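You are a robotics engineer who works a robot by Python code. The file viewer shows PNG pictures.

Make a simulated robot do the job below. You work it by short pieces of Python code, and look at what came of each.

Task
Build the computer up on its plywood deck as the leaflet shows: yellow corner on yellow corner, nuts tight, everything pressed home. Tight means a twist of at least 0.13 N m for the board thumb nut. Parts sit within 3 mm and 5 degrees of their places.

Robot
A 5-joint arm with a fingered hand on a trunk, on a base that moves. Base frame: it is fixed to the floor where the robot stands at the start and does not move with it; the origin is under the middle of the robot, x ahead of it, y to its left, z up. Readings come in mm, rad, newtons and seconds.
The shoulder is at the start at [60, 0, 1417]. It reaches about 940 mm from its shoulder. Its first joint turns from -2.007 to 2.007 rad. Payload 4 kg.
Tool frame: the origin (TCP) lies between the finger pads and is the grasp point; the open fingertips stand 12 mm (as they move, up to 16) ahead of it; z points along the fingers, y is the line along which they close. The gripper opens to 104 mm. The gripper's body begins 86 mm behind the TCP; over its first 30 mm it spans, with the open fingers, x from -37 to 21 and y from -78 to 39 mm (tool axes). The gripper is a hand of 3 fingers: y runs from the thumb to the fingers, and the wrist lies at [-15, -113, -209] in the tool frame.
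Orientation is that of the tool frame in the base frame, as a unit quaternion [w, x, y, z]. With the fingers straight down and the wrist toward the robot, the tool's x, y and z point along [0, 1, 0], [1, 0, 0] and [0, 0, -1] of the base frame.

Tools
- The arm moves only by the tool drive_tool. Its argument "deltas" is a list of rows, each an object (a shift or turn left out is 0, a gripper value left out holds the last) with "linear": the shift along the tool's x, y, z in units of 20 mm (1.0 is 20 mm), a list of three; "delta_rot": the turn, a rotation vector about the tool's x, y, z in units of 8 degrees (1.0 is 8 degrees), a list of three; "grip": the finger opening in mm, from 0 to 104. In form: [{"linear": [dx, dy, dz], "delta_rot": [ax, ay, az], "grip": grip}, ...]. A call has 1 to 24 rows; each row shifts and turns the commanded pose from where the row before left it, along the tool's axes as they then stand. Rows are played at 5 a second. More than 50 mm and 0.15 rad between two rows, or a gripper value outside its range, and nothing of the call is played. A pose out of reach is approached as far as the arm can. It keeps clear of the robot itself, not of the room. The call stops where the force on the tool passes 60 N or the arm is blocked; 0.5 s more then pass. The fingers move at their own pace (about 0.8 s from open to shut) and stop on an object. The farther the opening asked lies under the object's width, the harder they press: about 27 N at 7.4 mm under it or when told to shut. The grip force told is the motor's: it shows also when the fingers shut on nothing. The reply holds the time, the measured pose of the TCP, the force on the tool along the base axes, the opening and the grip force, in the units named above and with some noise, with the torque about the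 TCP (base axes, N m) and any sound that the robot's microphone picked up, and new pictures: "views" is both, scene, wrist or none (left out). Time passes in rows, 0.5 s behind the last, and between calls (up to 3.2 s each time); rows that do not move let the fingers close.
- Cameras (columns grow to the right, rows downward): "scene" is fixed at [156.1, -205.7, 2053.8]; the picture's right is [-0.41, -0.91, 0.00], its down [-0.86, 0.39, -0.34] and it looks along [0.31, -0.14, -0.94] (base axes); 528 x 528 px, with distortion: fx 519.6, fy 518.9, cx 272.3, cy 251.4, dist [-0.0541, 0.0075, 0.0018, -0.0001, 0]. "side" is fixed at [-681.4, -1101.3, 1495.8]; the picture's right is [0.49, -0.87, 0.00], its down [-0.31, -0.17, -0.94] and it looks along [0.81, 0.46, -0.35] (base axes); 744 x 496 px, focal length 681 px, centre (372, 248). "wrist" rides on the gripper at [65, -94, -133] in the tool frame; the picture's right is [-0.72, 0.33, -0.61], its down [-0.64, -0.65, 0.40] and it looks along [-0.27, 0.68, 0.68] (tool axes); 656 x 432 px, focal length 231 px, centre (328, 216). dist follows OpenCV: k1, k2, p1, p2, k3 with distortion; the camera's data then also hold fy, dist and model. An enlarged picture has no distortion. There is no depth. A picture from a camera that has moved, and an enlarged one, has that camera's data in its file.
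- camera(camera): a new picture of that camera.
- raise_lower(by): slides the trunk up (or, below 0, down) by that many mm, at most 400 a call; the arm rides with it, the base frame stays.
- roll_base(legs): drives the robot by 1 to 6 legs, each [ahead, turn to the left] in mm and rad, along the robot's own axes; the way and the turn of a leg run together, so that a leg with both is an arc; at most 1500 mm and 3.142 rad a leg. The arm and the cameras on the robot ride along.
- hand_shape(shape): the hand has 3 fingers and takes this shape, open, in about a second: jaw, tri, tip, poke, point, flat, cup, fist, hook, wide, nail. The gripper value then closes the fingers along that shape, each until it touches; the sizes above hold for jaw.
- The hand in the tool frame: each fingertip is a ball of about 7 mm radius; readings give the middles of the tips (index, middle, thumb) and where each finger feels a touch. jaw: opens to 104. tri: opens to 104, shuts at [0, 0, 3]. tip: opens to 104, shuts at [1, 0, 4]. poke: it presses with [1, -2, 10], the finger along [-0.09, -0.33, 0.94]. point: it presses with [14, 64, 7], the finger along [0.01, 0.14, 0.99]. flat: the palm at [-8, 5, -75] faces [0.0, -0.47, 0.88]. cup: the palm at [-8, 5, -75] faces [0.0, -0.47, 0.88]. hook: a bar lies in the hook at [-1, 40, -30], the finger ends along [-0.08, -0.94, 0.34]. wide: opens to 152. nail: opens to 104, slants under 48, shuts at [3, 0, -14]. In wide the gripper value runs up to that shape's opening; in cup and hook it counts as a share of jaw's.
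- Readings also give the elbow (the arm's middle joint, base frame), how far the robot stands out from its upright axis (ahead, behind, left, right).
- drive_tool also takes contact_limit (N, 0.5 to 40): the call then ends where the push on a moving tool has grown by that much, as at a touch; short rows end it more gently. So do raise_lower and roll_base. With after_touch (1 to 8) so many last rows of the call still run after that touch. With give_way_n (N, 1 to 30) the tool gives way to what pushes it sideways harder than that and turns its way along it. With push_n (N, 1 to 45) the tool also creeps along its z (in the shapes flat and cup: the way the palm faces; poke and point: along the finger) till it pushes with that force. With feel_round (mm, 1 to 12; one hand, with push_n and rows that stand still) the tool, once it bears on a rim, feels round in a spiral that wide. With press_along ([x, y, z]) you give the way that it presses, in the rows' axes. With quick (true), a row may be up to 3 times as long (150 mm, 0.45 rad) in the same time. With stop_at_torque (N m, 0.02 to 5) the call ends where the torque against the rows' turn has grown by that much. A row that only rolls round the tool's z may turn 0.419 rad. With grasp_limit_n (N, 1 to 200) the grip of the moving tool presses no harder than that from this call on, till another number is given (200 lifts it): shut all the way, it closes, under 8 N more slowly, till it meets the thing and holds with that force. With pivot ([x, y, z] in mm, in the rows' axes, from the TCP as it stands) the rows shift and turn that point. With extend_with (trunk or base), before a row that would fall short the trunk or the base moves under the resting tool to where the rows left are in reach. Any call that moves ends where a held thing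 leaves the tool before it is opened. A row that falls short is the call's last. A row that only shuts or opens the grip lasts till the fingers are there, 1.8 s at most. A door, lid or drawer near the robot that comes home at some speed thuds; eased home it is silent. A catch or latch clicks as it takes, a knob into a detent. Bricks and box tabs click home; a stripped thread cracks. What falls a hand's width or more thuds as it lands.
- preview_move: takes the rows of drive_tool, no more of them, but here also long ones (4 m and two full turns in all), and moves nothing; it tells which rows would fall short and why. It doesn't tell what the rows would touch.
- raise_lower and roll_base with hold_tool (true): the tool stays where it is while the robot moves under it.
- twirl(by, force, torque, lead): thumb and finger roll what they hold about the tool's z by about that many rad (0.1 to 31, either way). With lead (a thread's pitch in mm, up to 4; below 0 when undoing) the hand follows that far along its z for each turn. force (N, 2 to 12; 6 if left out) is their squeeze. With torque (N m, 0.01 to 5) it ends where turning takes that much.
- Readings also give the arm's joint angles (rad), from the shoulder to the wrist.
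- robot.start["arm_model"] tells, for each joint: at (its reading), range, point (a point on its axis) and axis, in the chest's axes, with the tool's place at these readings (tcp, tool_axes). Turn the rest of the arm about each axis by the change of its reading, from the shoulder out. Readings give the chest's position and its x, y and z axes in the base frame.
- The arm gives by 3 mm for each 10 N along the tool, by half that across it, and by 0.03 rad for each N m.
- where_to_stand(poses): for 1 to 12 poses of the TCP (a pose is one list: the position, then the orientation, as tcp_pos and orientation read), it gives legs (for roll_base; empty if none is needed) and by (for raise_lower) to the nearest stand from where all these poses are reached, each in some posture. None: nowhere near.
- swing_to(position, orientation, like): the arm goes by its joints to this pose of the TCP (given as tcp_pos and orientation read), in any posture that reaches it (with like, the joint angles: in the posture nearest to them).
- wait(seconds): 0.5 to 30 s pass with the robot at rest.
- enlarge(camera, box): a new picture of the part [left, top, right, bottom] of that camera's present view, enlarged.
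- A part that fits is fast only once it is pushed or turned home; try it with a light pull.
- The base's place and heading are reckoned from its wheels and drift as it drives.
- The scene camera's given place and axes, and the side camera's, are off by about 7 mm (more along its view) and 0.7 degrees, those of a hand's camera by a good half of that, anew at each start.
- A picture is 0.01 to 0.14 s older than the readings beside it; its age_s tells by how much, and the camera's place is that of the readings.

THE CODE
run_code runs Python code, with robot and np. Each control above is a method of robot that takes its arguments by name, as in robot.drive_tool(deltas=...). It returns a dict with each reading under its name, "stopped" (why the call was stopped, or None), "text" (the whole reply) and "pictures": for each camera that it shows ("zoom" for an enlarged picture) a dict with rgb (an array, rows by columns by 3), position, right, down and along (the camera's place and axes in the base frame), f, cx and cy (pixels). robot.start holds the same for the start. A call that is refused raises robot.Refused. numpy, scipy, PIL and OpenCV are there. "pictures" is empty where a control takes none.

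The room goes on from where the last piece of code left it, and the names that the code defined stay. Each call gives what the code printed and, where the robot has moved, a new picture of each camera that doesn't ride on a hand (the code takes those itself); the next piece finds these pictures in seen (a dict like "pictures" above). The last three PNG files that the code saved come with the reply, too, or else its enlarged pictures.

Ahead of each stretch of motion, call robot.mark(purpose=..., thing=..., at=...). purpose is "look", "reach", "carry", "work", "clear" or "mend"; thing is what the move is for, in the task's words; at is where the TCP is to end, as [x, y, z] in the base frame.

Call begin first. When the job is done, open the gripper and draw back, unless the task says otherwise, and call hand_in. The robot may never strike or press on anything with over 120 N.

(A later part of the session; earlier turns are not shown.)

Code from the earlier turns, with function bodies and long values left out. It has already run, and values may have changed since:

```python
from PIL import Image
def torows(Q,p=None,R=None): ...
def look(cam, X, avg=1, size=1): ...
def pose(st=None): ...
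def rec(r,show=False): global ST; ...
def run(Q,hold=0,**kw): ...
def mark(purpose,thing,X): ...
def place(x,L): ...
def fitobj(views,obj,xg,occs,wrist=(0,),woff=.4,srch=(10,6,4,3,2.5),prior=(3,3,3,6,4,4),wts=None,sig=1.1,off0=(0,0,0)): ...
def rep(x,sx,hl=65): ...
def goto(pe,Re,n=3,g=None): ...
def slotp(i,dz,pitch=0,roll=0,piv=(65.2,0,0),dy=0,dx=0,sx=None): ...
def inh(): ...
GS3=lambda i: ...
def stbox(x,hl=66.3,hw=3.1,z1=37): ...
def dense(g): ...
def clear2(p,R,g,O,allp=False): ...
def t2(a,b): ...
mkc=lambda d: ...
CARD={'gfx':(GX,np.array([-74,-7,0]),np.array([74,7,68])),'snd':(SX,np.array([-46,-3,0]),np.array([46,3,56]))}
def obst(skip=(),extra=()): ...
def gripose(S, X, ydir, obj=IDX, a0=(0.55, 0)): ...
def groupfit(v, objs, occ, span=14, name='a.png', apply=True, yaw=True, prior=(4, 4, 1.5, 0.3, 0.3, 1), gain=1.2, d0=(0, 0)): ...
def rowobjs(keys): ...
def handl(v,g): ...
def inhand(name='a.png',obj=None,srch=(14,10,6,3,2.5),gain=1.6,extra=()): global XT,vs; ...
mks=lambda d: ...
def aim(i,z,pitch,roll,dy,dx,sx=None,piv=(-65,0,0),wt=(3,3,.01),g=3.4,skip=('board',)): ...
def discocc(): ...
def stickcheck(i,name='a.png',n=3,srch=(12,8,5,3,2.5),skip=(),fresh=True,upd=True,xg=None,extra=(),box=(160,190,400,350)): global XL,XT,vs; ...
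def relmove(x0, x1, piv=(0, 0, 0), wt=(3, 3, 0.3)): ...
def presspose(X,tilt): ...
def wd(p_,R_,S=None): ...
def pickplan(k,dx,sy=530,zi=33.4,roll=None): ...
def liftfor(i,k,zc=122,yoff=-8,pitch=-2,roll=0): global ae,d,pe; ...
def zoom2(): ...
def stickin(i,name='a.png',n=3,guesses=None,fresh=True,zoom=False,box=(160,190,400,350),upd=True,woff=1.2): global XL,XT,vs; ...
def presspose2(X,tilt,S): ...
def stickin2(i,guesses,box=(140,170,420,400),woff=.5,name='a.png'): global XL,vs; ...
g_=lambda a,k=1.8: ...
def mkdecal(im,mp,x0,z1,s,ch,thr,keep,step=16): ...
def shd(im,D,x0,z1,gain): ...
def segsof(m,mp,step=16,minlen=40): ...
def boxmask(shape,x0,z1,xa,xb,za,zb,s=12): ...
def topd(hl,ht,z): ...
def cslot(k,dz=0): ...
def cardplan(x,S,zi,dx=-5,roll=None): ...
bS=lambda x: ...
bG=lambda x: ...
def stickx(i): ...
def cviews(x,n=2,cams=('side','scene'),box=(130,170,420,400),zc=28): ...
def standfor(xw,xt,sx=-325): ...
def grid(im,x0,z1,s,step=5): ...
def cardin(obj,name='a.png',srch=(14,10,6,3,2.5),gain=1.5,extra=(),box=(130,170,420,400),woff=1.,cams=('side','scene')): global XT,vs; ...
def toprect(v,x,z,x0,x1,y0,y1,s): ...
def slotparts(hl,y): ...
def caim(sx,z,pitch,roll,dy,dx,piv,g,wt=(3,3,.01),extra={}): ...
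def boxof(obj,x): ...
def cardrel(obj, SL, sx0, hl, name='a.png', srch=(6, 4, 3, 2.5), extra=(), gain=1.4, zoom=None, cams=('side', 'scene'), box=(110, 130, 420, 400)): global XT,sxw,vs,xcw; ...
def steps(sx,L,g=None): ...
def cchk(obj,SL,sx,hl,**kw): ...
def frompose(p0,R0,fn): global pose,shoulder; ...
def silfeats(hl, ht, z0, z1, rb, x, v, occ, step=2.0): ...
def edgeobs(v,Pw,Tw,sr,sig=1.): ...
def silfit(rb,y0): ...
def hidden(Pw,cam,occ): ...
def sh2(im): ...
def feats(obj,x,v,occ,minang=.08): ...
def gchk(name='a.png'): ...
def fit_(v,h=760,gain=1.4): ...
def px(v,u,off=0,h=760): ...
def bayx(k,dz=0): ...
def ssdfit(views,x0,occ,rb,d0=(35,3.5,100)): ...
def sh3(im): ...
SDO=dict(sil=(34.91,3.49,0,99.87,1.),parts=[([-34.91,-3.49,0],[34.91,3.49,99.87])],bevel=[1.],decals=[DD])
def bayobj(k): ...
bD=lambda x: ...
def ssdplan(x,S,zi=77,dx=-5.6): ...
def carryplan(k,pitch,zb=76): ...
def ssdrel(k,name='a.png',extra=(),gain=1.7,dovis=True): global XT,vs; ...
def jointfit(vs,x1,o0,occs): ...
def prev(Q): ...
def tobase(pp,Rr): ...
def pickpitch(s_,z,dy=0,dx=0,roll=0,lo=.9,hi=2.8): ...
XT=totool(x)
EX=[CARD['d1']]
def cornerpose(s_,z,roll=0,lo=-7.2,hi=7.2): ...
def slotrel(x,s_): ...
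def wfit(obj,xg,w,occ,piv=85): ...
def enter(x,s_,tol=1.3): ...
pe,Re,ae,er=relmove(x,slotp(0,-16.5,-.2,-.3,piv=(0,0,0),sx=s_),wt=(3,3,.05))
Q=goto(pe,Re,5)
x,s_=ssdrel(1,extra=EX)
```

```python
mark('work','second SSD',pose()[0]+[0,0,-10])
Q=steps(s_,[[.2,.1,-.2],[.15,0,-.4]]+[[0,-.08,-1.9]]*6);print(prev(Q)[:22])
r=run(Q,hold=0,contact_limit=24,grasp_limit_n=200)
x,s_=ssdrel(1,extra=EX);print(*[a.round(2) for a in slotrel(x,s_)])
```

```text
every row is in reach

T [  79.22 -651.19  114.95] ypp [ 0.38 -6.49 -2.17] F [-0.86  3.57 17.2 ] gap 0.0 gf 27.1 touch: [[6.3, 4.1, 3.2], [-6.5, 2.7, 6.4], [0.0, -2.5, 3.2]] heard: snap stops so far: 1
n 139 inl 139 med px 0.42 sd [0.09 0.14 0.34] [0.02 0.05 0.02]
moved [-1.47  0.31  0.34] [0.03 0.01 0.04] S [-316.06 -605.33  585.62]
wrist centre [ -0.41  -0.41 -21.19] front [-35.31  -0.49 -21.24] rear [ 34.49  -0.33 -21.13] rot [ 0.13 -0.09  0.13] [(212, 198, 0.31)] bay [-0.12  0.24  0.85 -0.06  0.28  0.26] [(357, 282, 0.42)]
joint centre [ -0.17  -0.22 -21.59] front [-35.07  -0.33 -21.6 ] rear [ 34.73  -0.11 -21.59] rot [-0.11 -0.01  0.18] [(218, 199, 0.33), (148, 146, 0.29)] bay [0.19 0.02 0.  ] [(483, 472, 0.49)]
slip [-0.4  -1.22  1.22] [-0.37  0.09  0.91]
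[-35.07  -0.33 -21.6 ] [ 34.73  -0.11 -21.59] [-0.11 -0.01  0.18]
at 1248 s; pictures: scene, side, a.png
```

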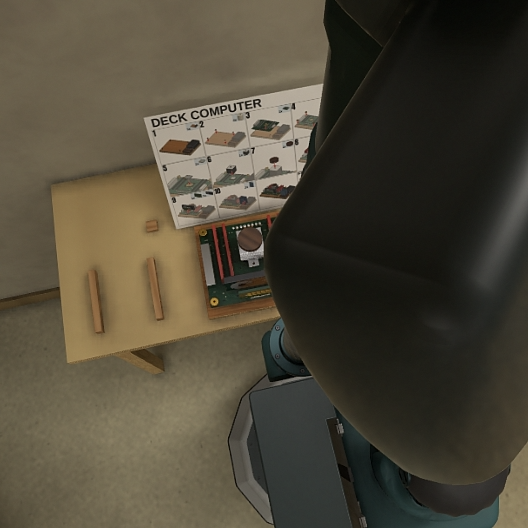

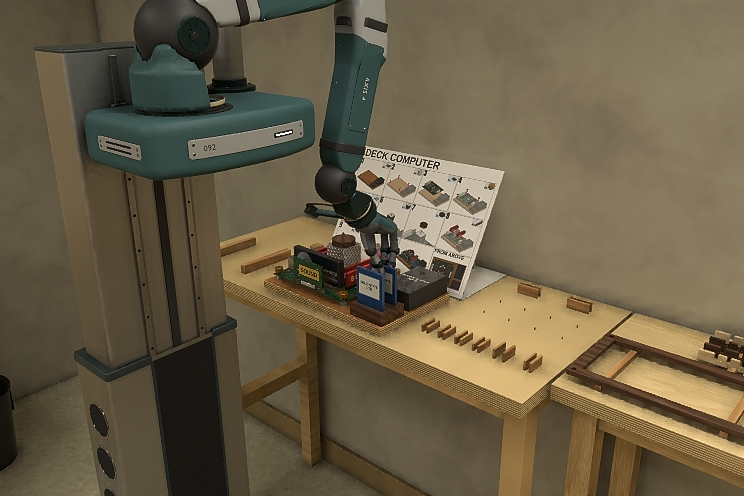

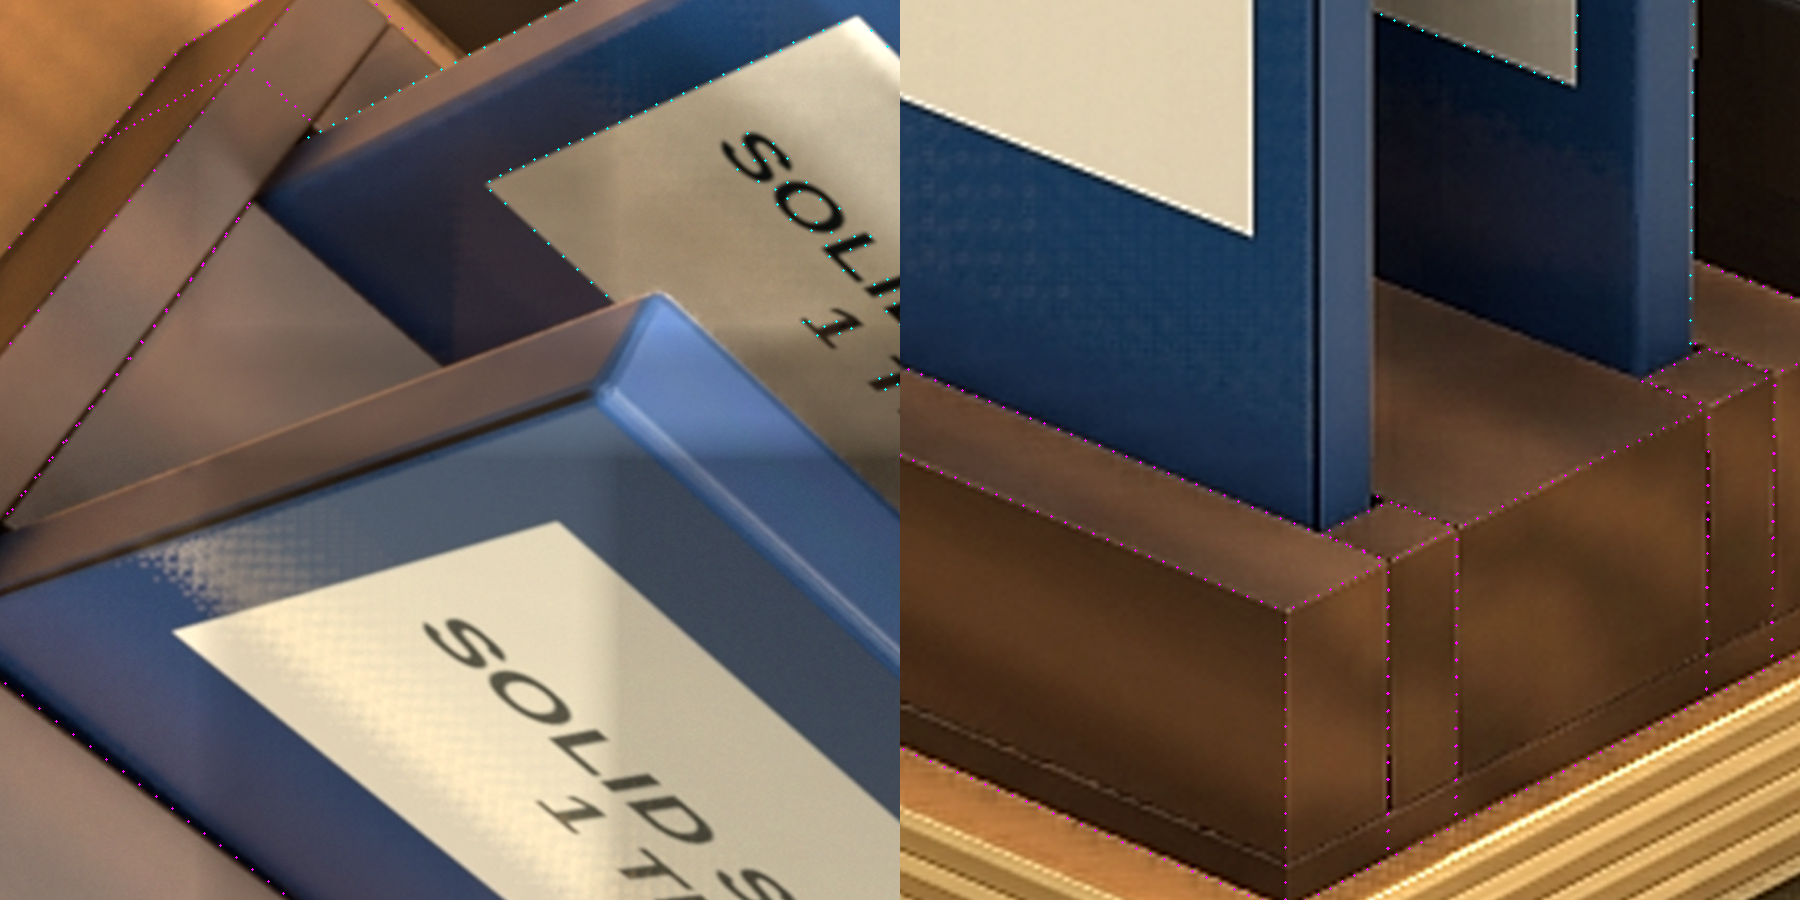

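```python
CARD['d2']=x.copy() if False else CARD.get('d2')
if CARD['d2'] is None: del CARD['d2']
L_=[[0,0,3],[0,0,2.5],[0,.5,1],[0,.5,5],[0,.5,12],[0,1,20],[0,3,30],[0,5,35]]
G_=[None,None,16,16,16,16,40,80]
Q=steps(s_,L_,G_)
for q in Q: print(q[0].round(1),q[2],clear2(q[0],q[1],q[2] or 4,obst(('bay',)),True))
print(prev(Q)[:400])
```

```text
[  77.8 -650.9  118.3] None [('d1', (9.6, 16)), ('psu', (46.8, 0)), ('deck', (85.2, 0))]
[  77.7 -650.9  120.8] None [('d1', (10.9, 16)), ('psu', (49.0, 0)), ('deck', (87.7, 0))]
[  78.2 -650.9  121.8] 16 [('d1', (6.6, 42)), ('psu', (47.6, 0)), ('deck', (88.6, 14))]
[  78.7 -650.9  126.8] 16 [('d1', (9.7, 15)), ('psu', (52.2, 0)), ('conn', (93.2, 0))]
[  79.2 -650.9  138.8] 16 [('d1', (14.2, 14)), ('psu', (63.6, 0)), ('conn', (102.1, 0))]
[  80.2 -650.9  158.8] 16 [('d1', (27.9, 14)), ('psu', (82.9, 0)), ('gfx', (114.3, 0))]
[  83.2 -651.   188.8] 40 [('d1', (51.7, 14)), ('psu', (111.8, 0)), ('gfx', (131.8, 0))]
[  88.2 -651.2  223.8] 80 [('d1', (84.6, 14)), ('psu', (147.6, 0)), ('gfx', (158.6, 14))]
every row is in reach
fingertips at the last pose, as now bent (base frame): [[481.0, -444.0, 1073.0], [483.0, -458.0, 1074.0], [473.0, -450.0, 1074.0]]
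at 1248 s; pictures: scene, side
```

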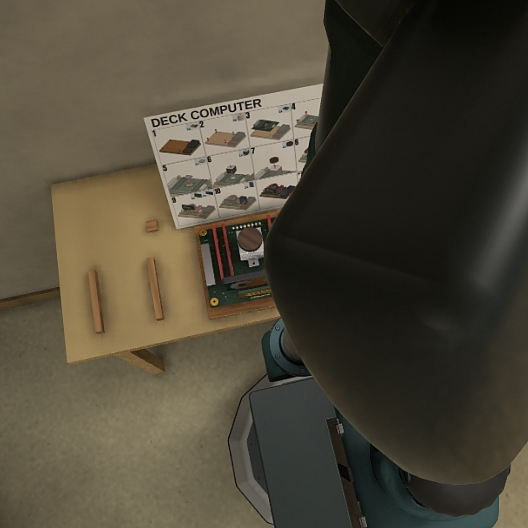

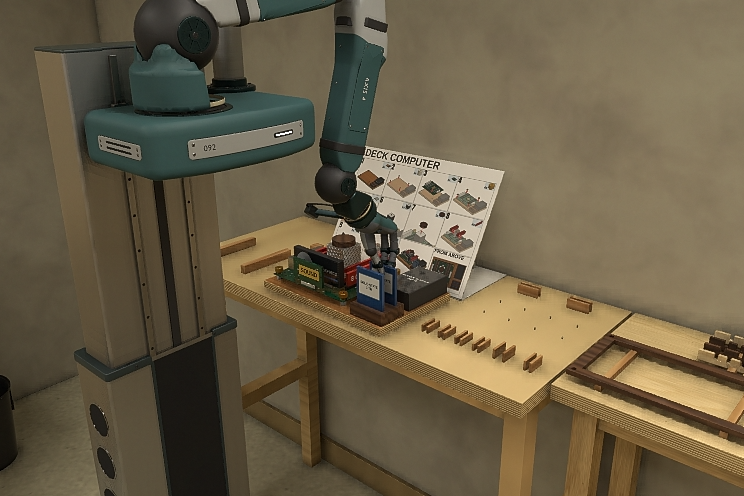

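```python
L_=[[0,0,3],[0,0,2.5],[0,0,0],[0,.8,4],[0,.7,12],[0,1,22],[0,3,32],[0,4,32],[0,3,20]]
G_=[None,None,17,17,17,17,40,80,104]
Q=steps(s_,L_,G_);print(prev(Q)[:22])
mark('clear','second SSD',Q[-1][0])
rows=torows(Q);rows[2]={'grip':17}
r=rec(robot.drive_tool(deltas=rows,views='both'))
w=r['pictures']['wrist']['rgb'];Image.fromarray(np.clip(w*1.3,0,255).astype(np.uint8)).resize((1312,864),Image.BICUBIC).save('a.png')
z=robot.enlarge(camera='side',box=[250,200,470,346])['pictures']['zoom']['rgb'];Image.fromarray(np.clip(z*1.3,0,255).astype(np.uint8)).resize((z.shape[1]*2,z.shape[0]*2),Image.BICUBIC).save('b.png')
```

```text
every row is in reach

T [  87.42 -651.42  235.95] ypp [ 0.49 -6.42 -1.66] F [0.09 0.3  0.1 ] gap 96.1 gf 0.2 stops so far: 1
at 1251 s; pictures: scene, side, a.png, b.png
```

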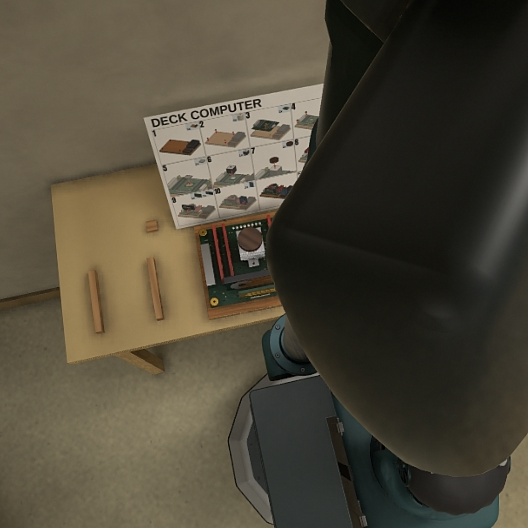

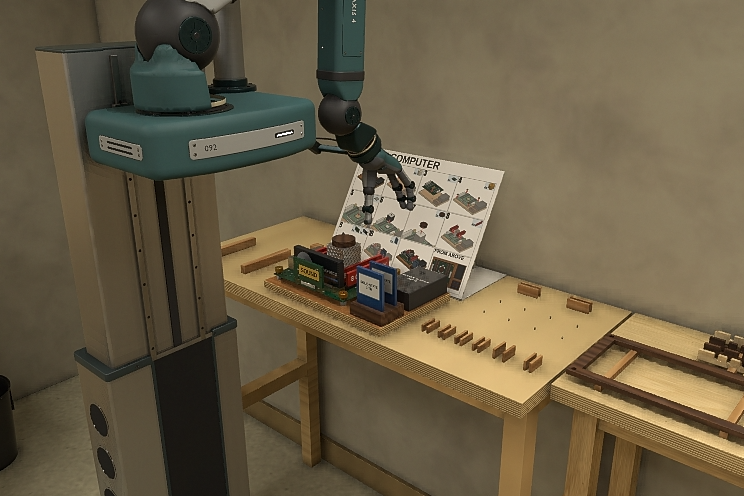

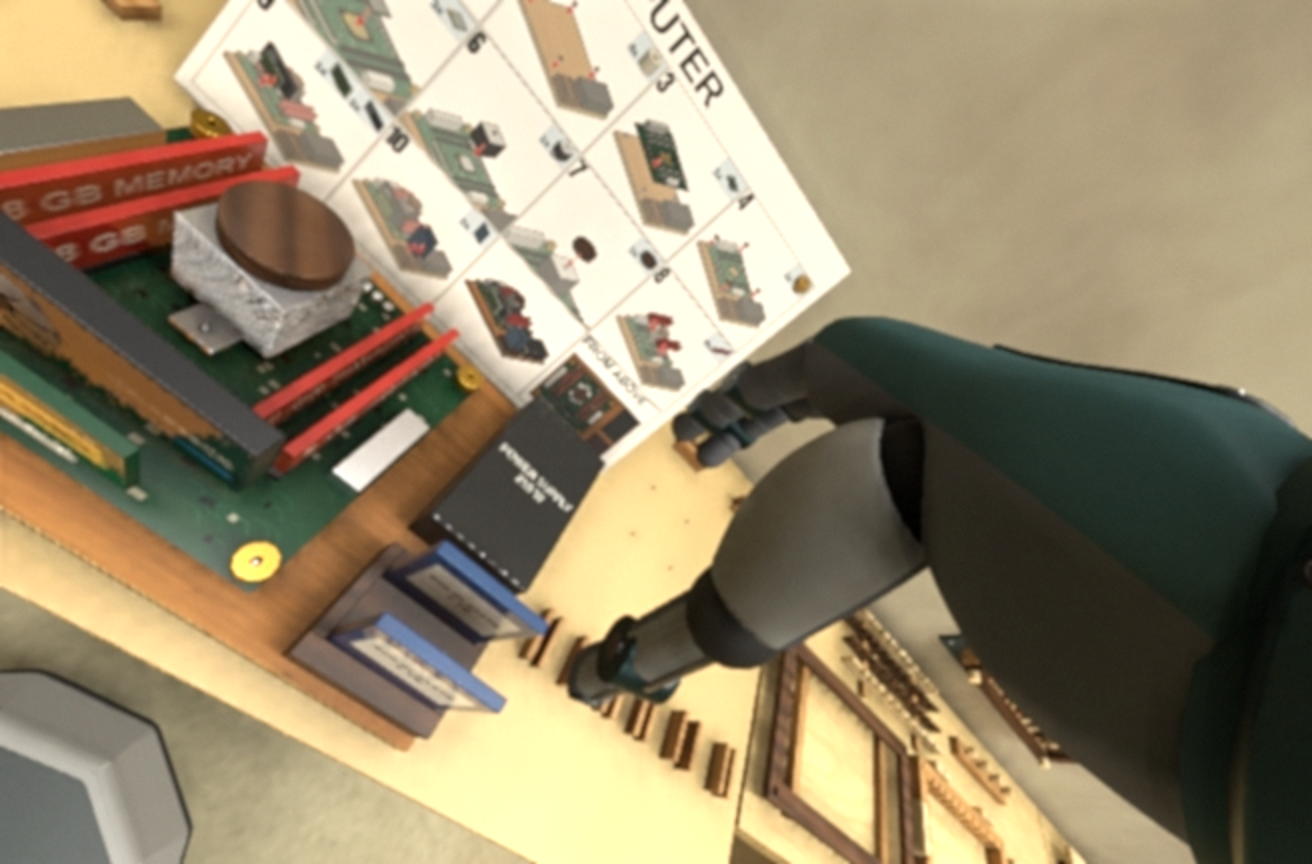

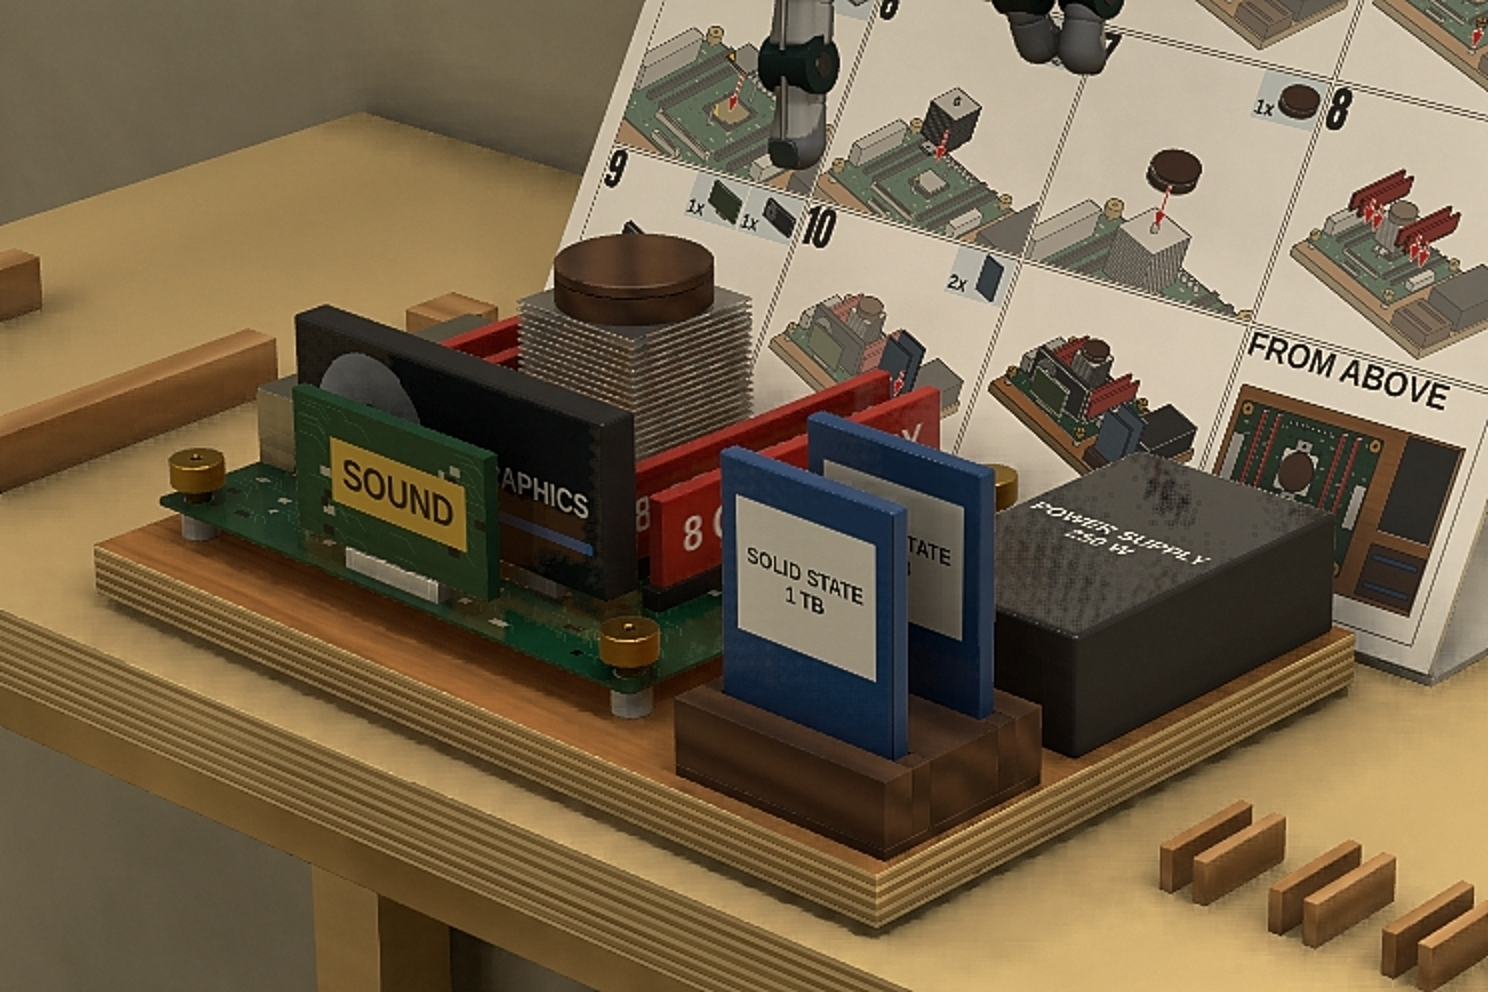

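```python
xs=x.copy();occ_h=[]
for k in (0,1):
    sx0=bayx(k);xg=slotp(0,-21.6,0,0,piv=(0,0,0),sx=sx0)
    v=look('side',place(xg,[0,0,55]),5)
    sb=[(sx0,np.array([-43,-16-38*k,-26]),np.array([43,54-38*k,0]))]
    box=lambda xx:(xx,np.array([-35.5,-4,-.5]),np.array([35.5,4,100.5]))
    x0_=slotp(0,-21.6,0,0,piv=(0,0,0),sx=bayx(0));x1_=slotp(0,-21.6,0,0,piv=(0,0,0),sx=bayx(1))
    s2,_,i2,_=fitobj([v],bayobj(k),sx0,[[box(x0_),box(x1_)]],wrist=(),srch=(5,3,2.5),prior=(.7,.7,.05,.05,.05,.1))
    xg=slotp(0,-21.6,0,0,piv=(0,0,0),sx=s2)
    xf,_,i1,_=fitobj([v],SDO,xg,[sb+([box(x0_)] if k else [])],wrist=(),srch=(12,6,3,2.5),prior=(.3,.3,5,1,1,.5))
    print(k,*rep(xf,s2,34.9),i1[0],i2[0])
def Z(cam,box,name,g=1.4):
    z=robot.enlarge(camera=cam,box=box)['pictures']['zoom']['rgb'];Image.fromarray(np.clip(z*g,0,255).astype(np.uint8)).resize((z.shape[1]*2,z.shape[0]*2),Image.BICUBIC).save(name)
Z('side',[385,235,475,295],'a.png');Z('side',[262,230,382,310],'b.png',1.7);Z('scene',[185,205,295,325],'c.png',1.7)
```

```text
0 centre [ -0.08  -0.08 -21.54] front [-34.98   0.07 -21.53] rear [ 34.82  -0.23 -21.56] rot [ 0.04  0.03 -0.25] [(348, 340, 0.12)] [(501, 483, 0.31)]
1 centre [ -0.02  -0.03 -21.44] front [-34.92  -0.06 -21.46] rear [ 34.88   0.   -21.43] rot [ 0.12 -0.02  0.05] [(182, 178, 0.29)] [(467, 459, 0.33)]
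at 1251 s; pictures: a.png, b.png, c.png
```

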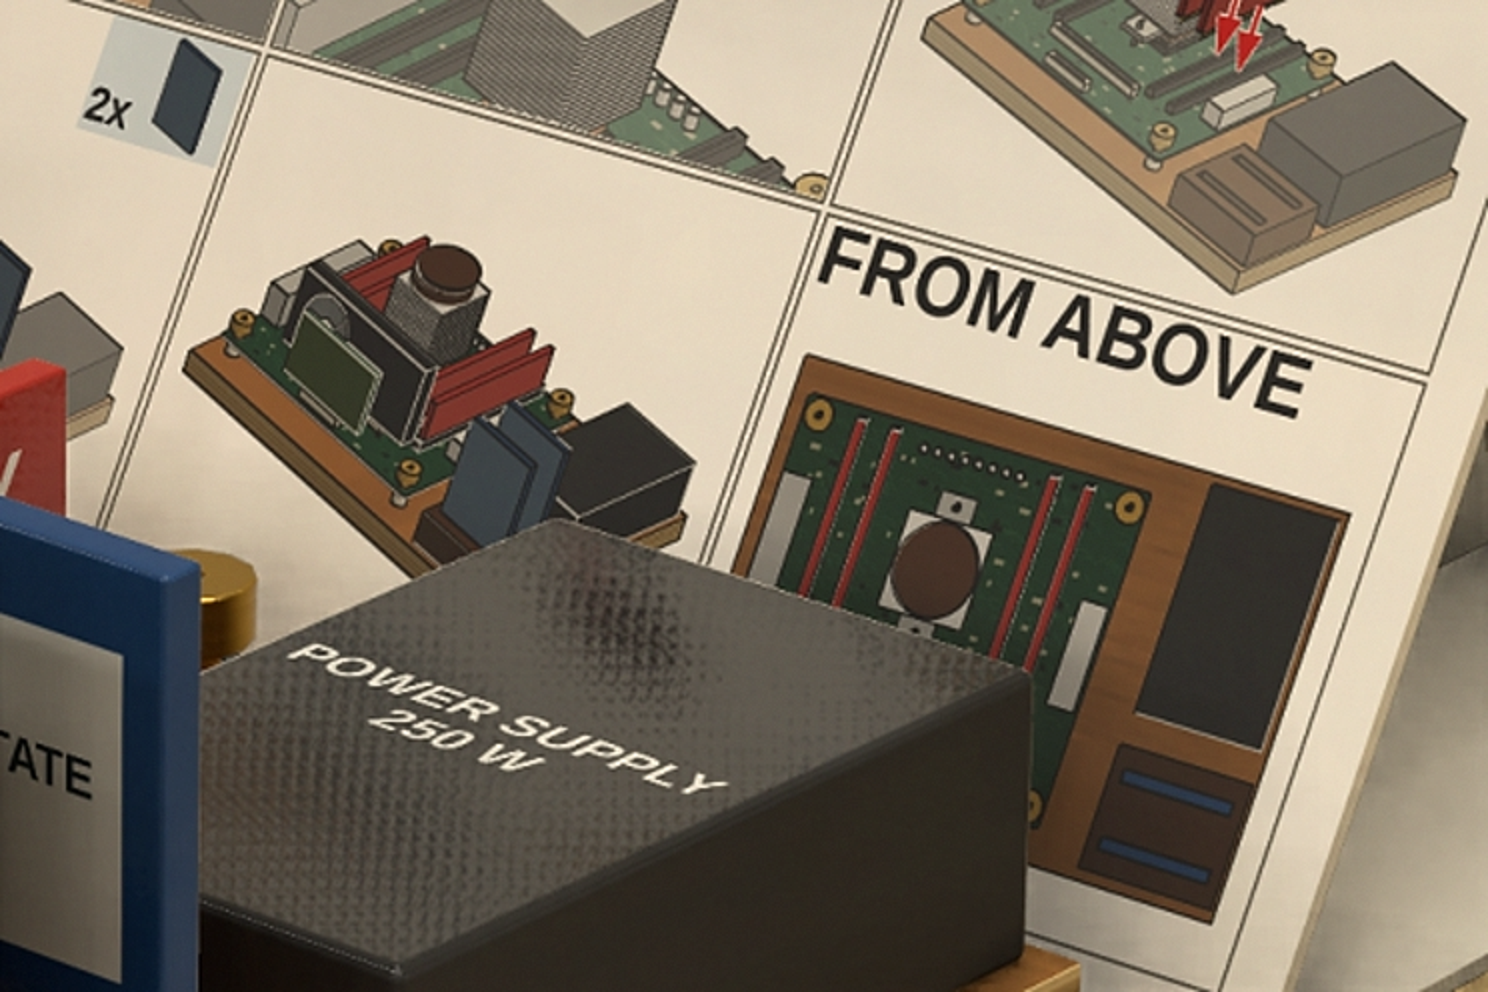

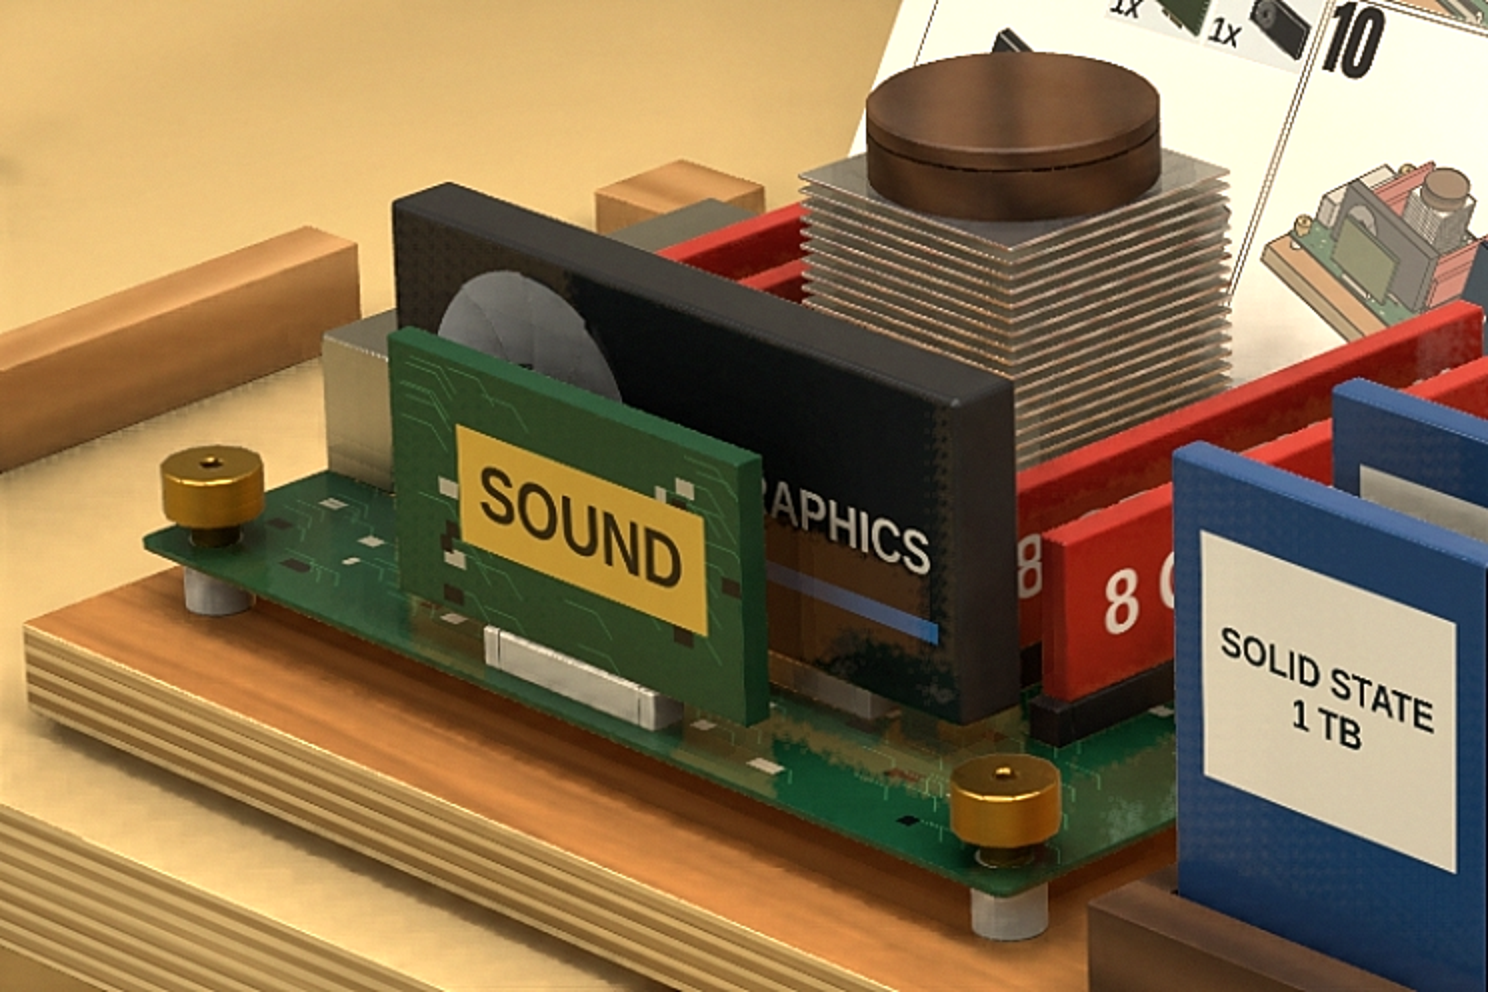

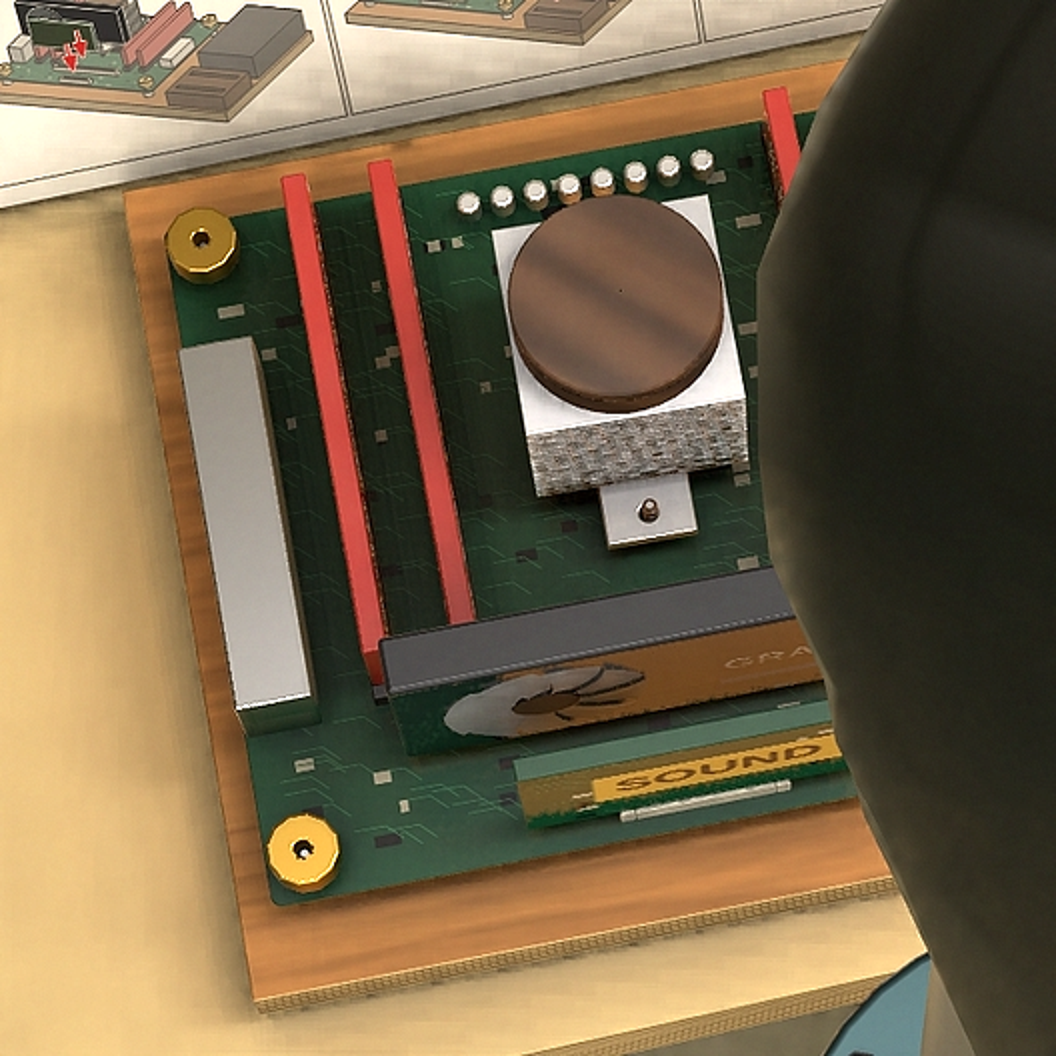

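Request:
hand_in()

```text
Handed in.
```

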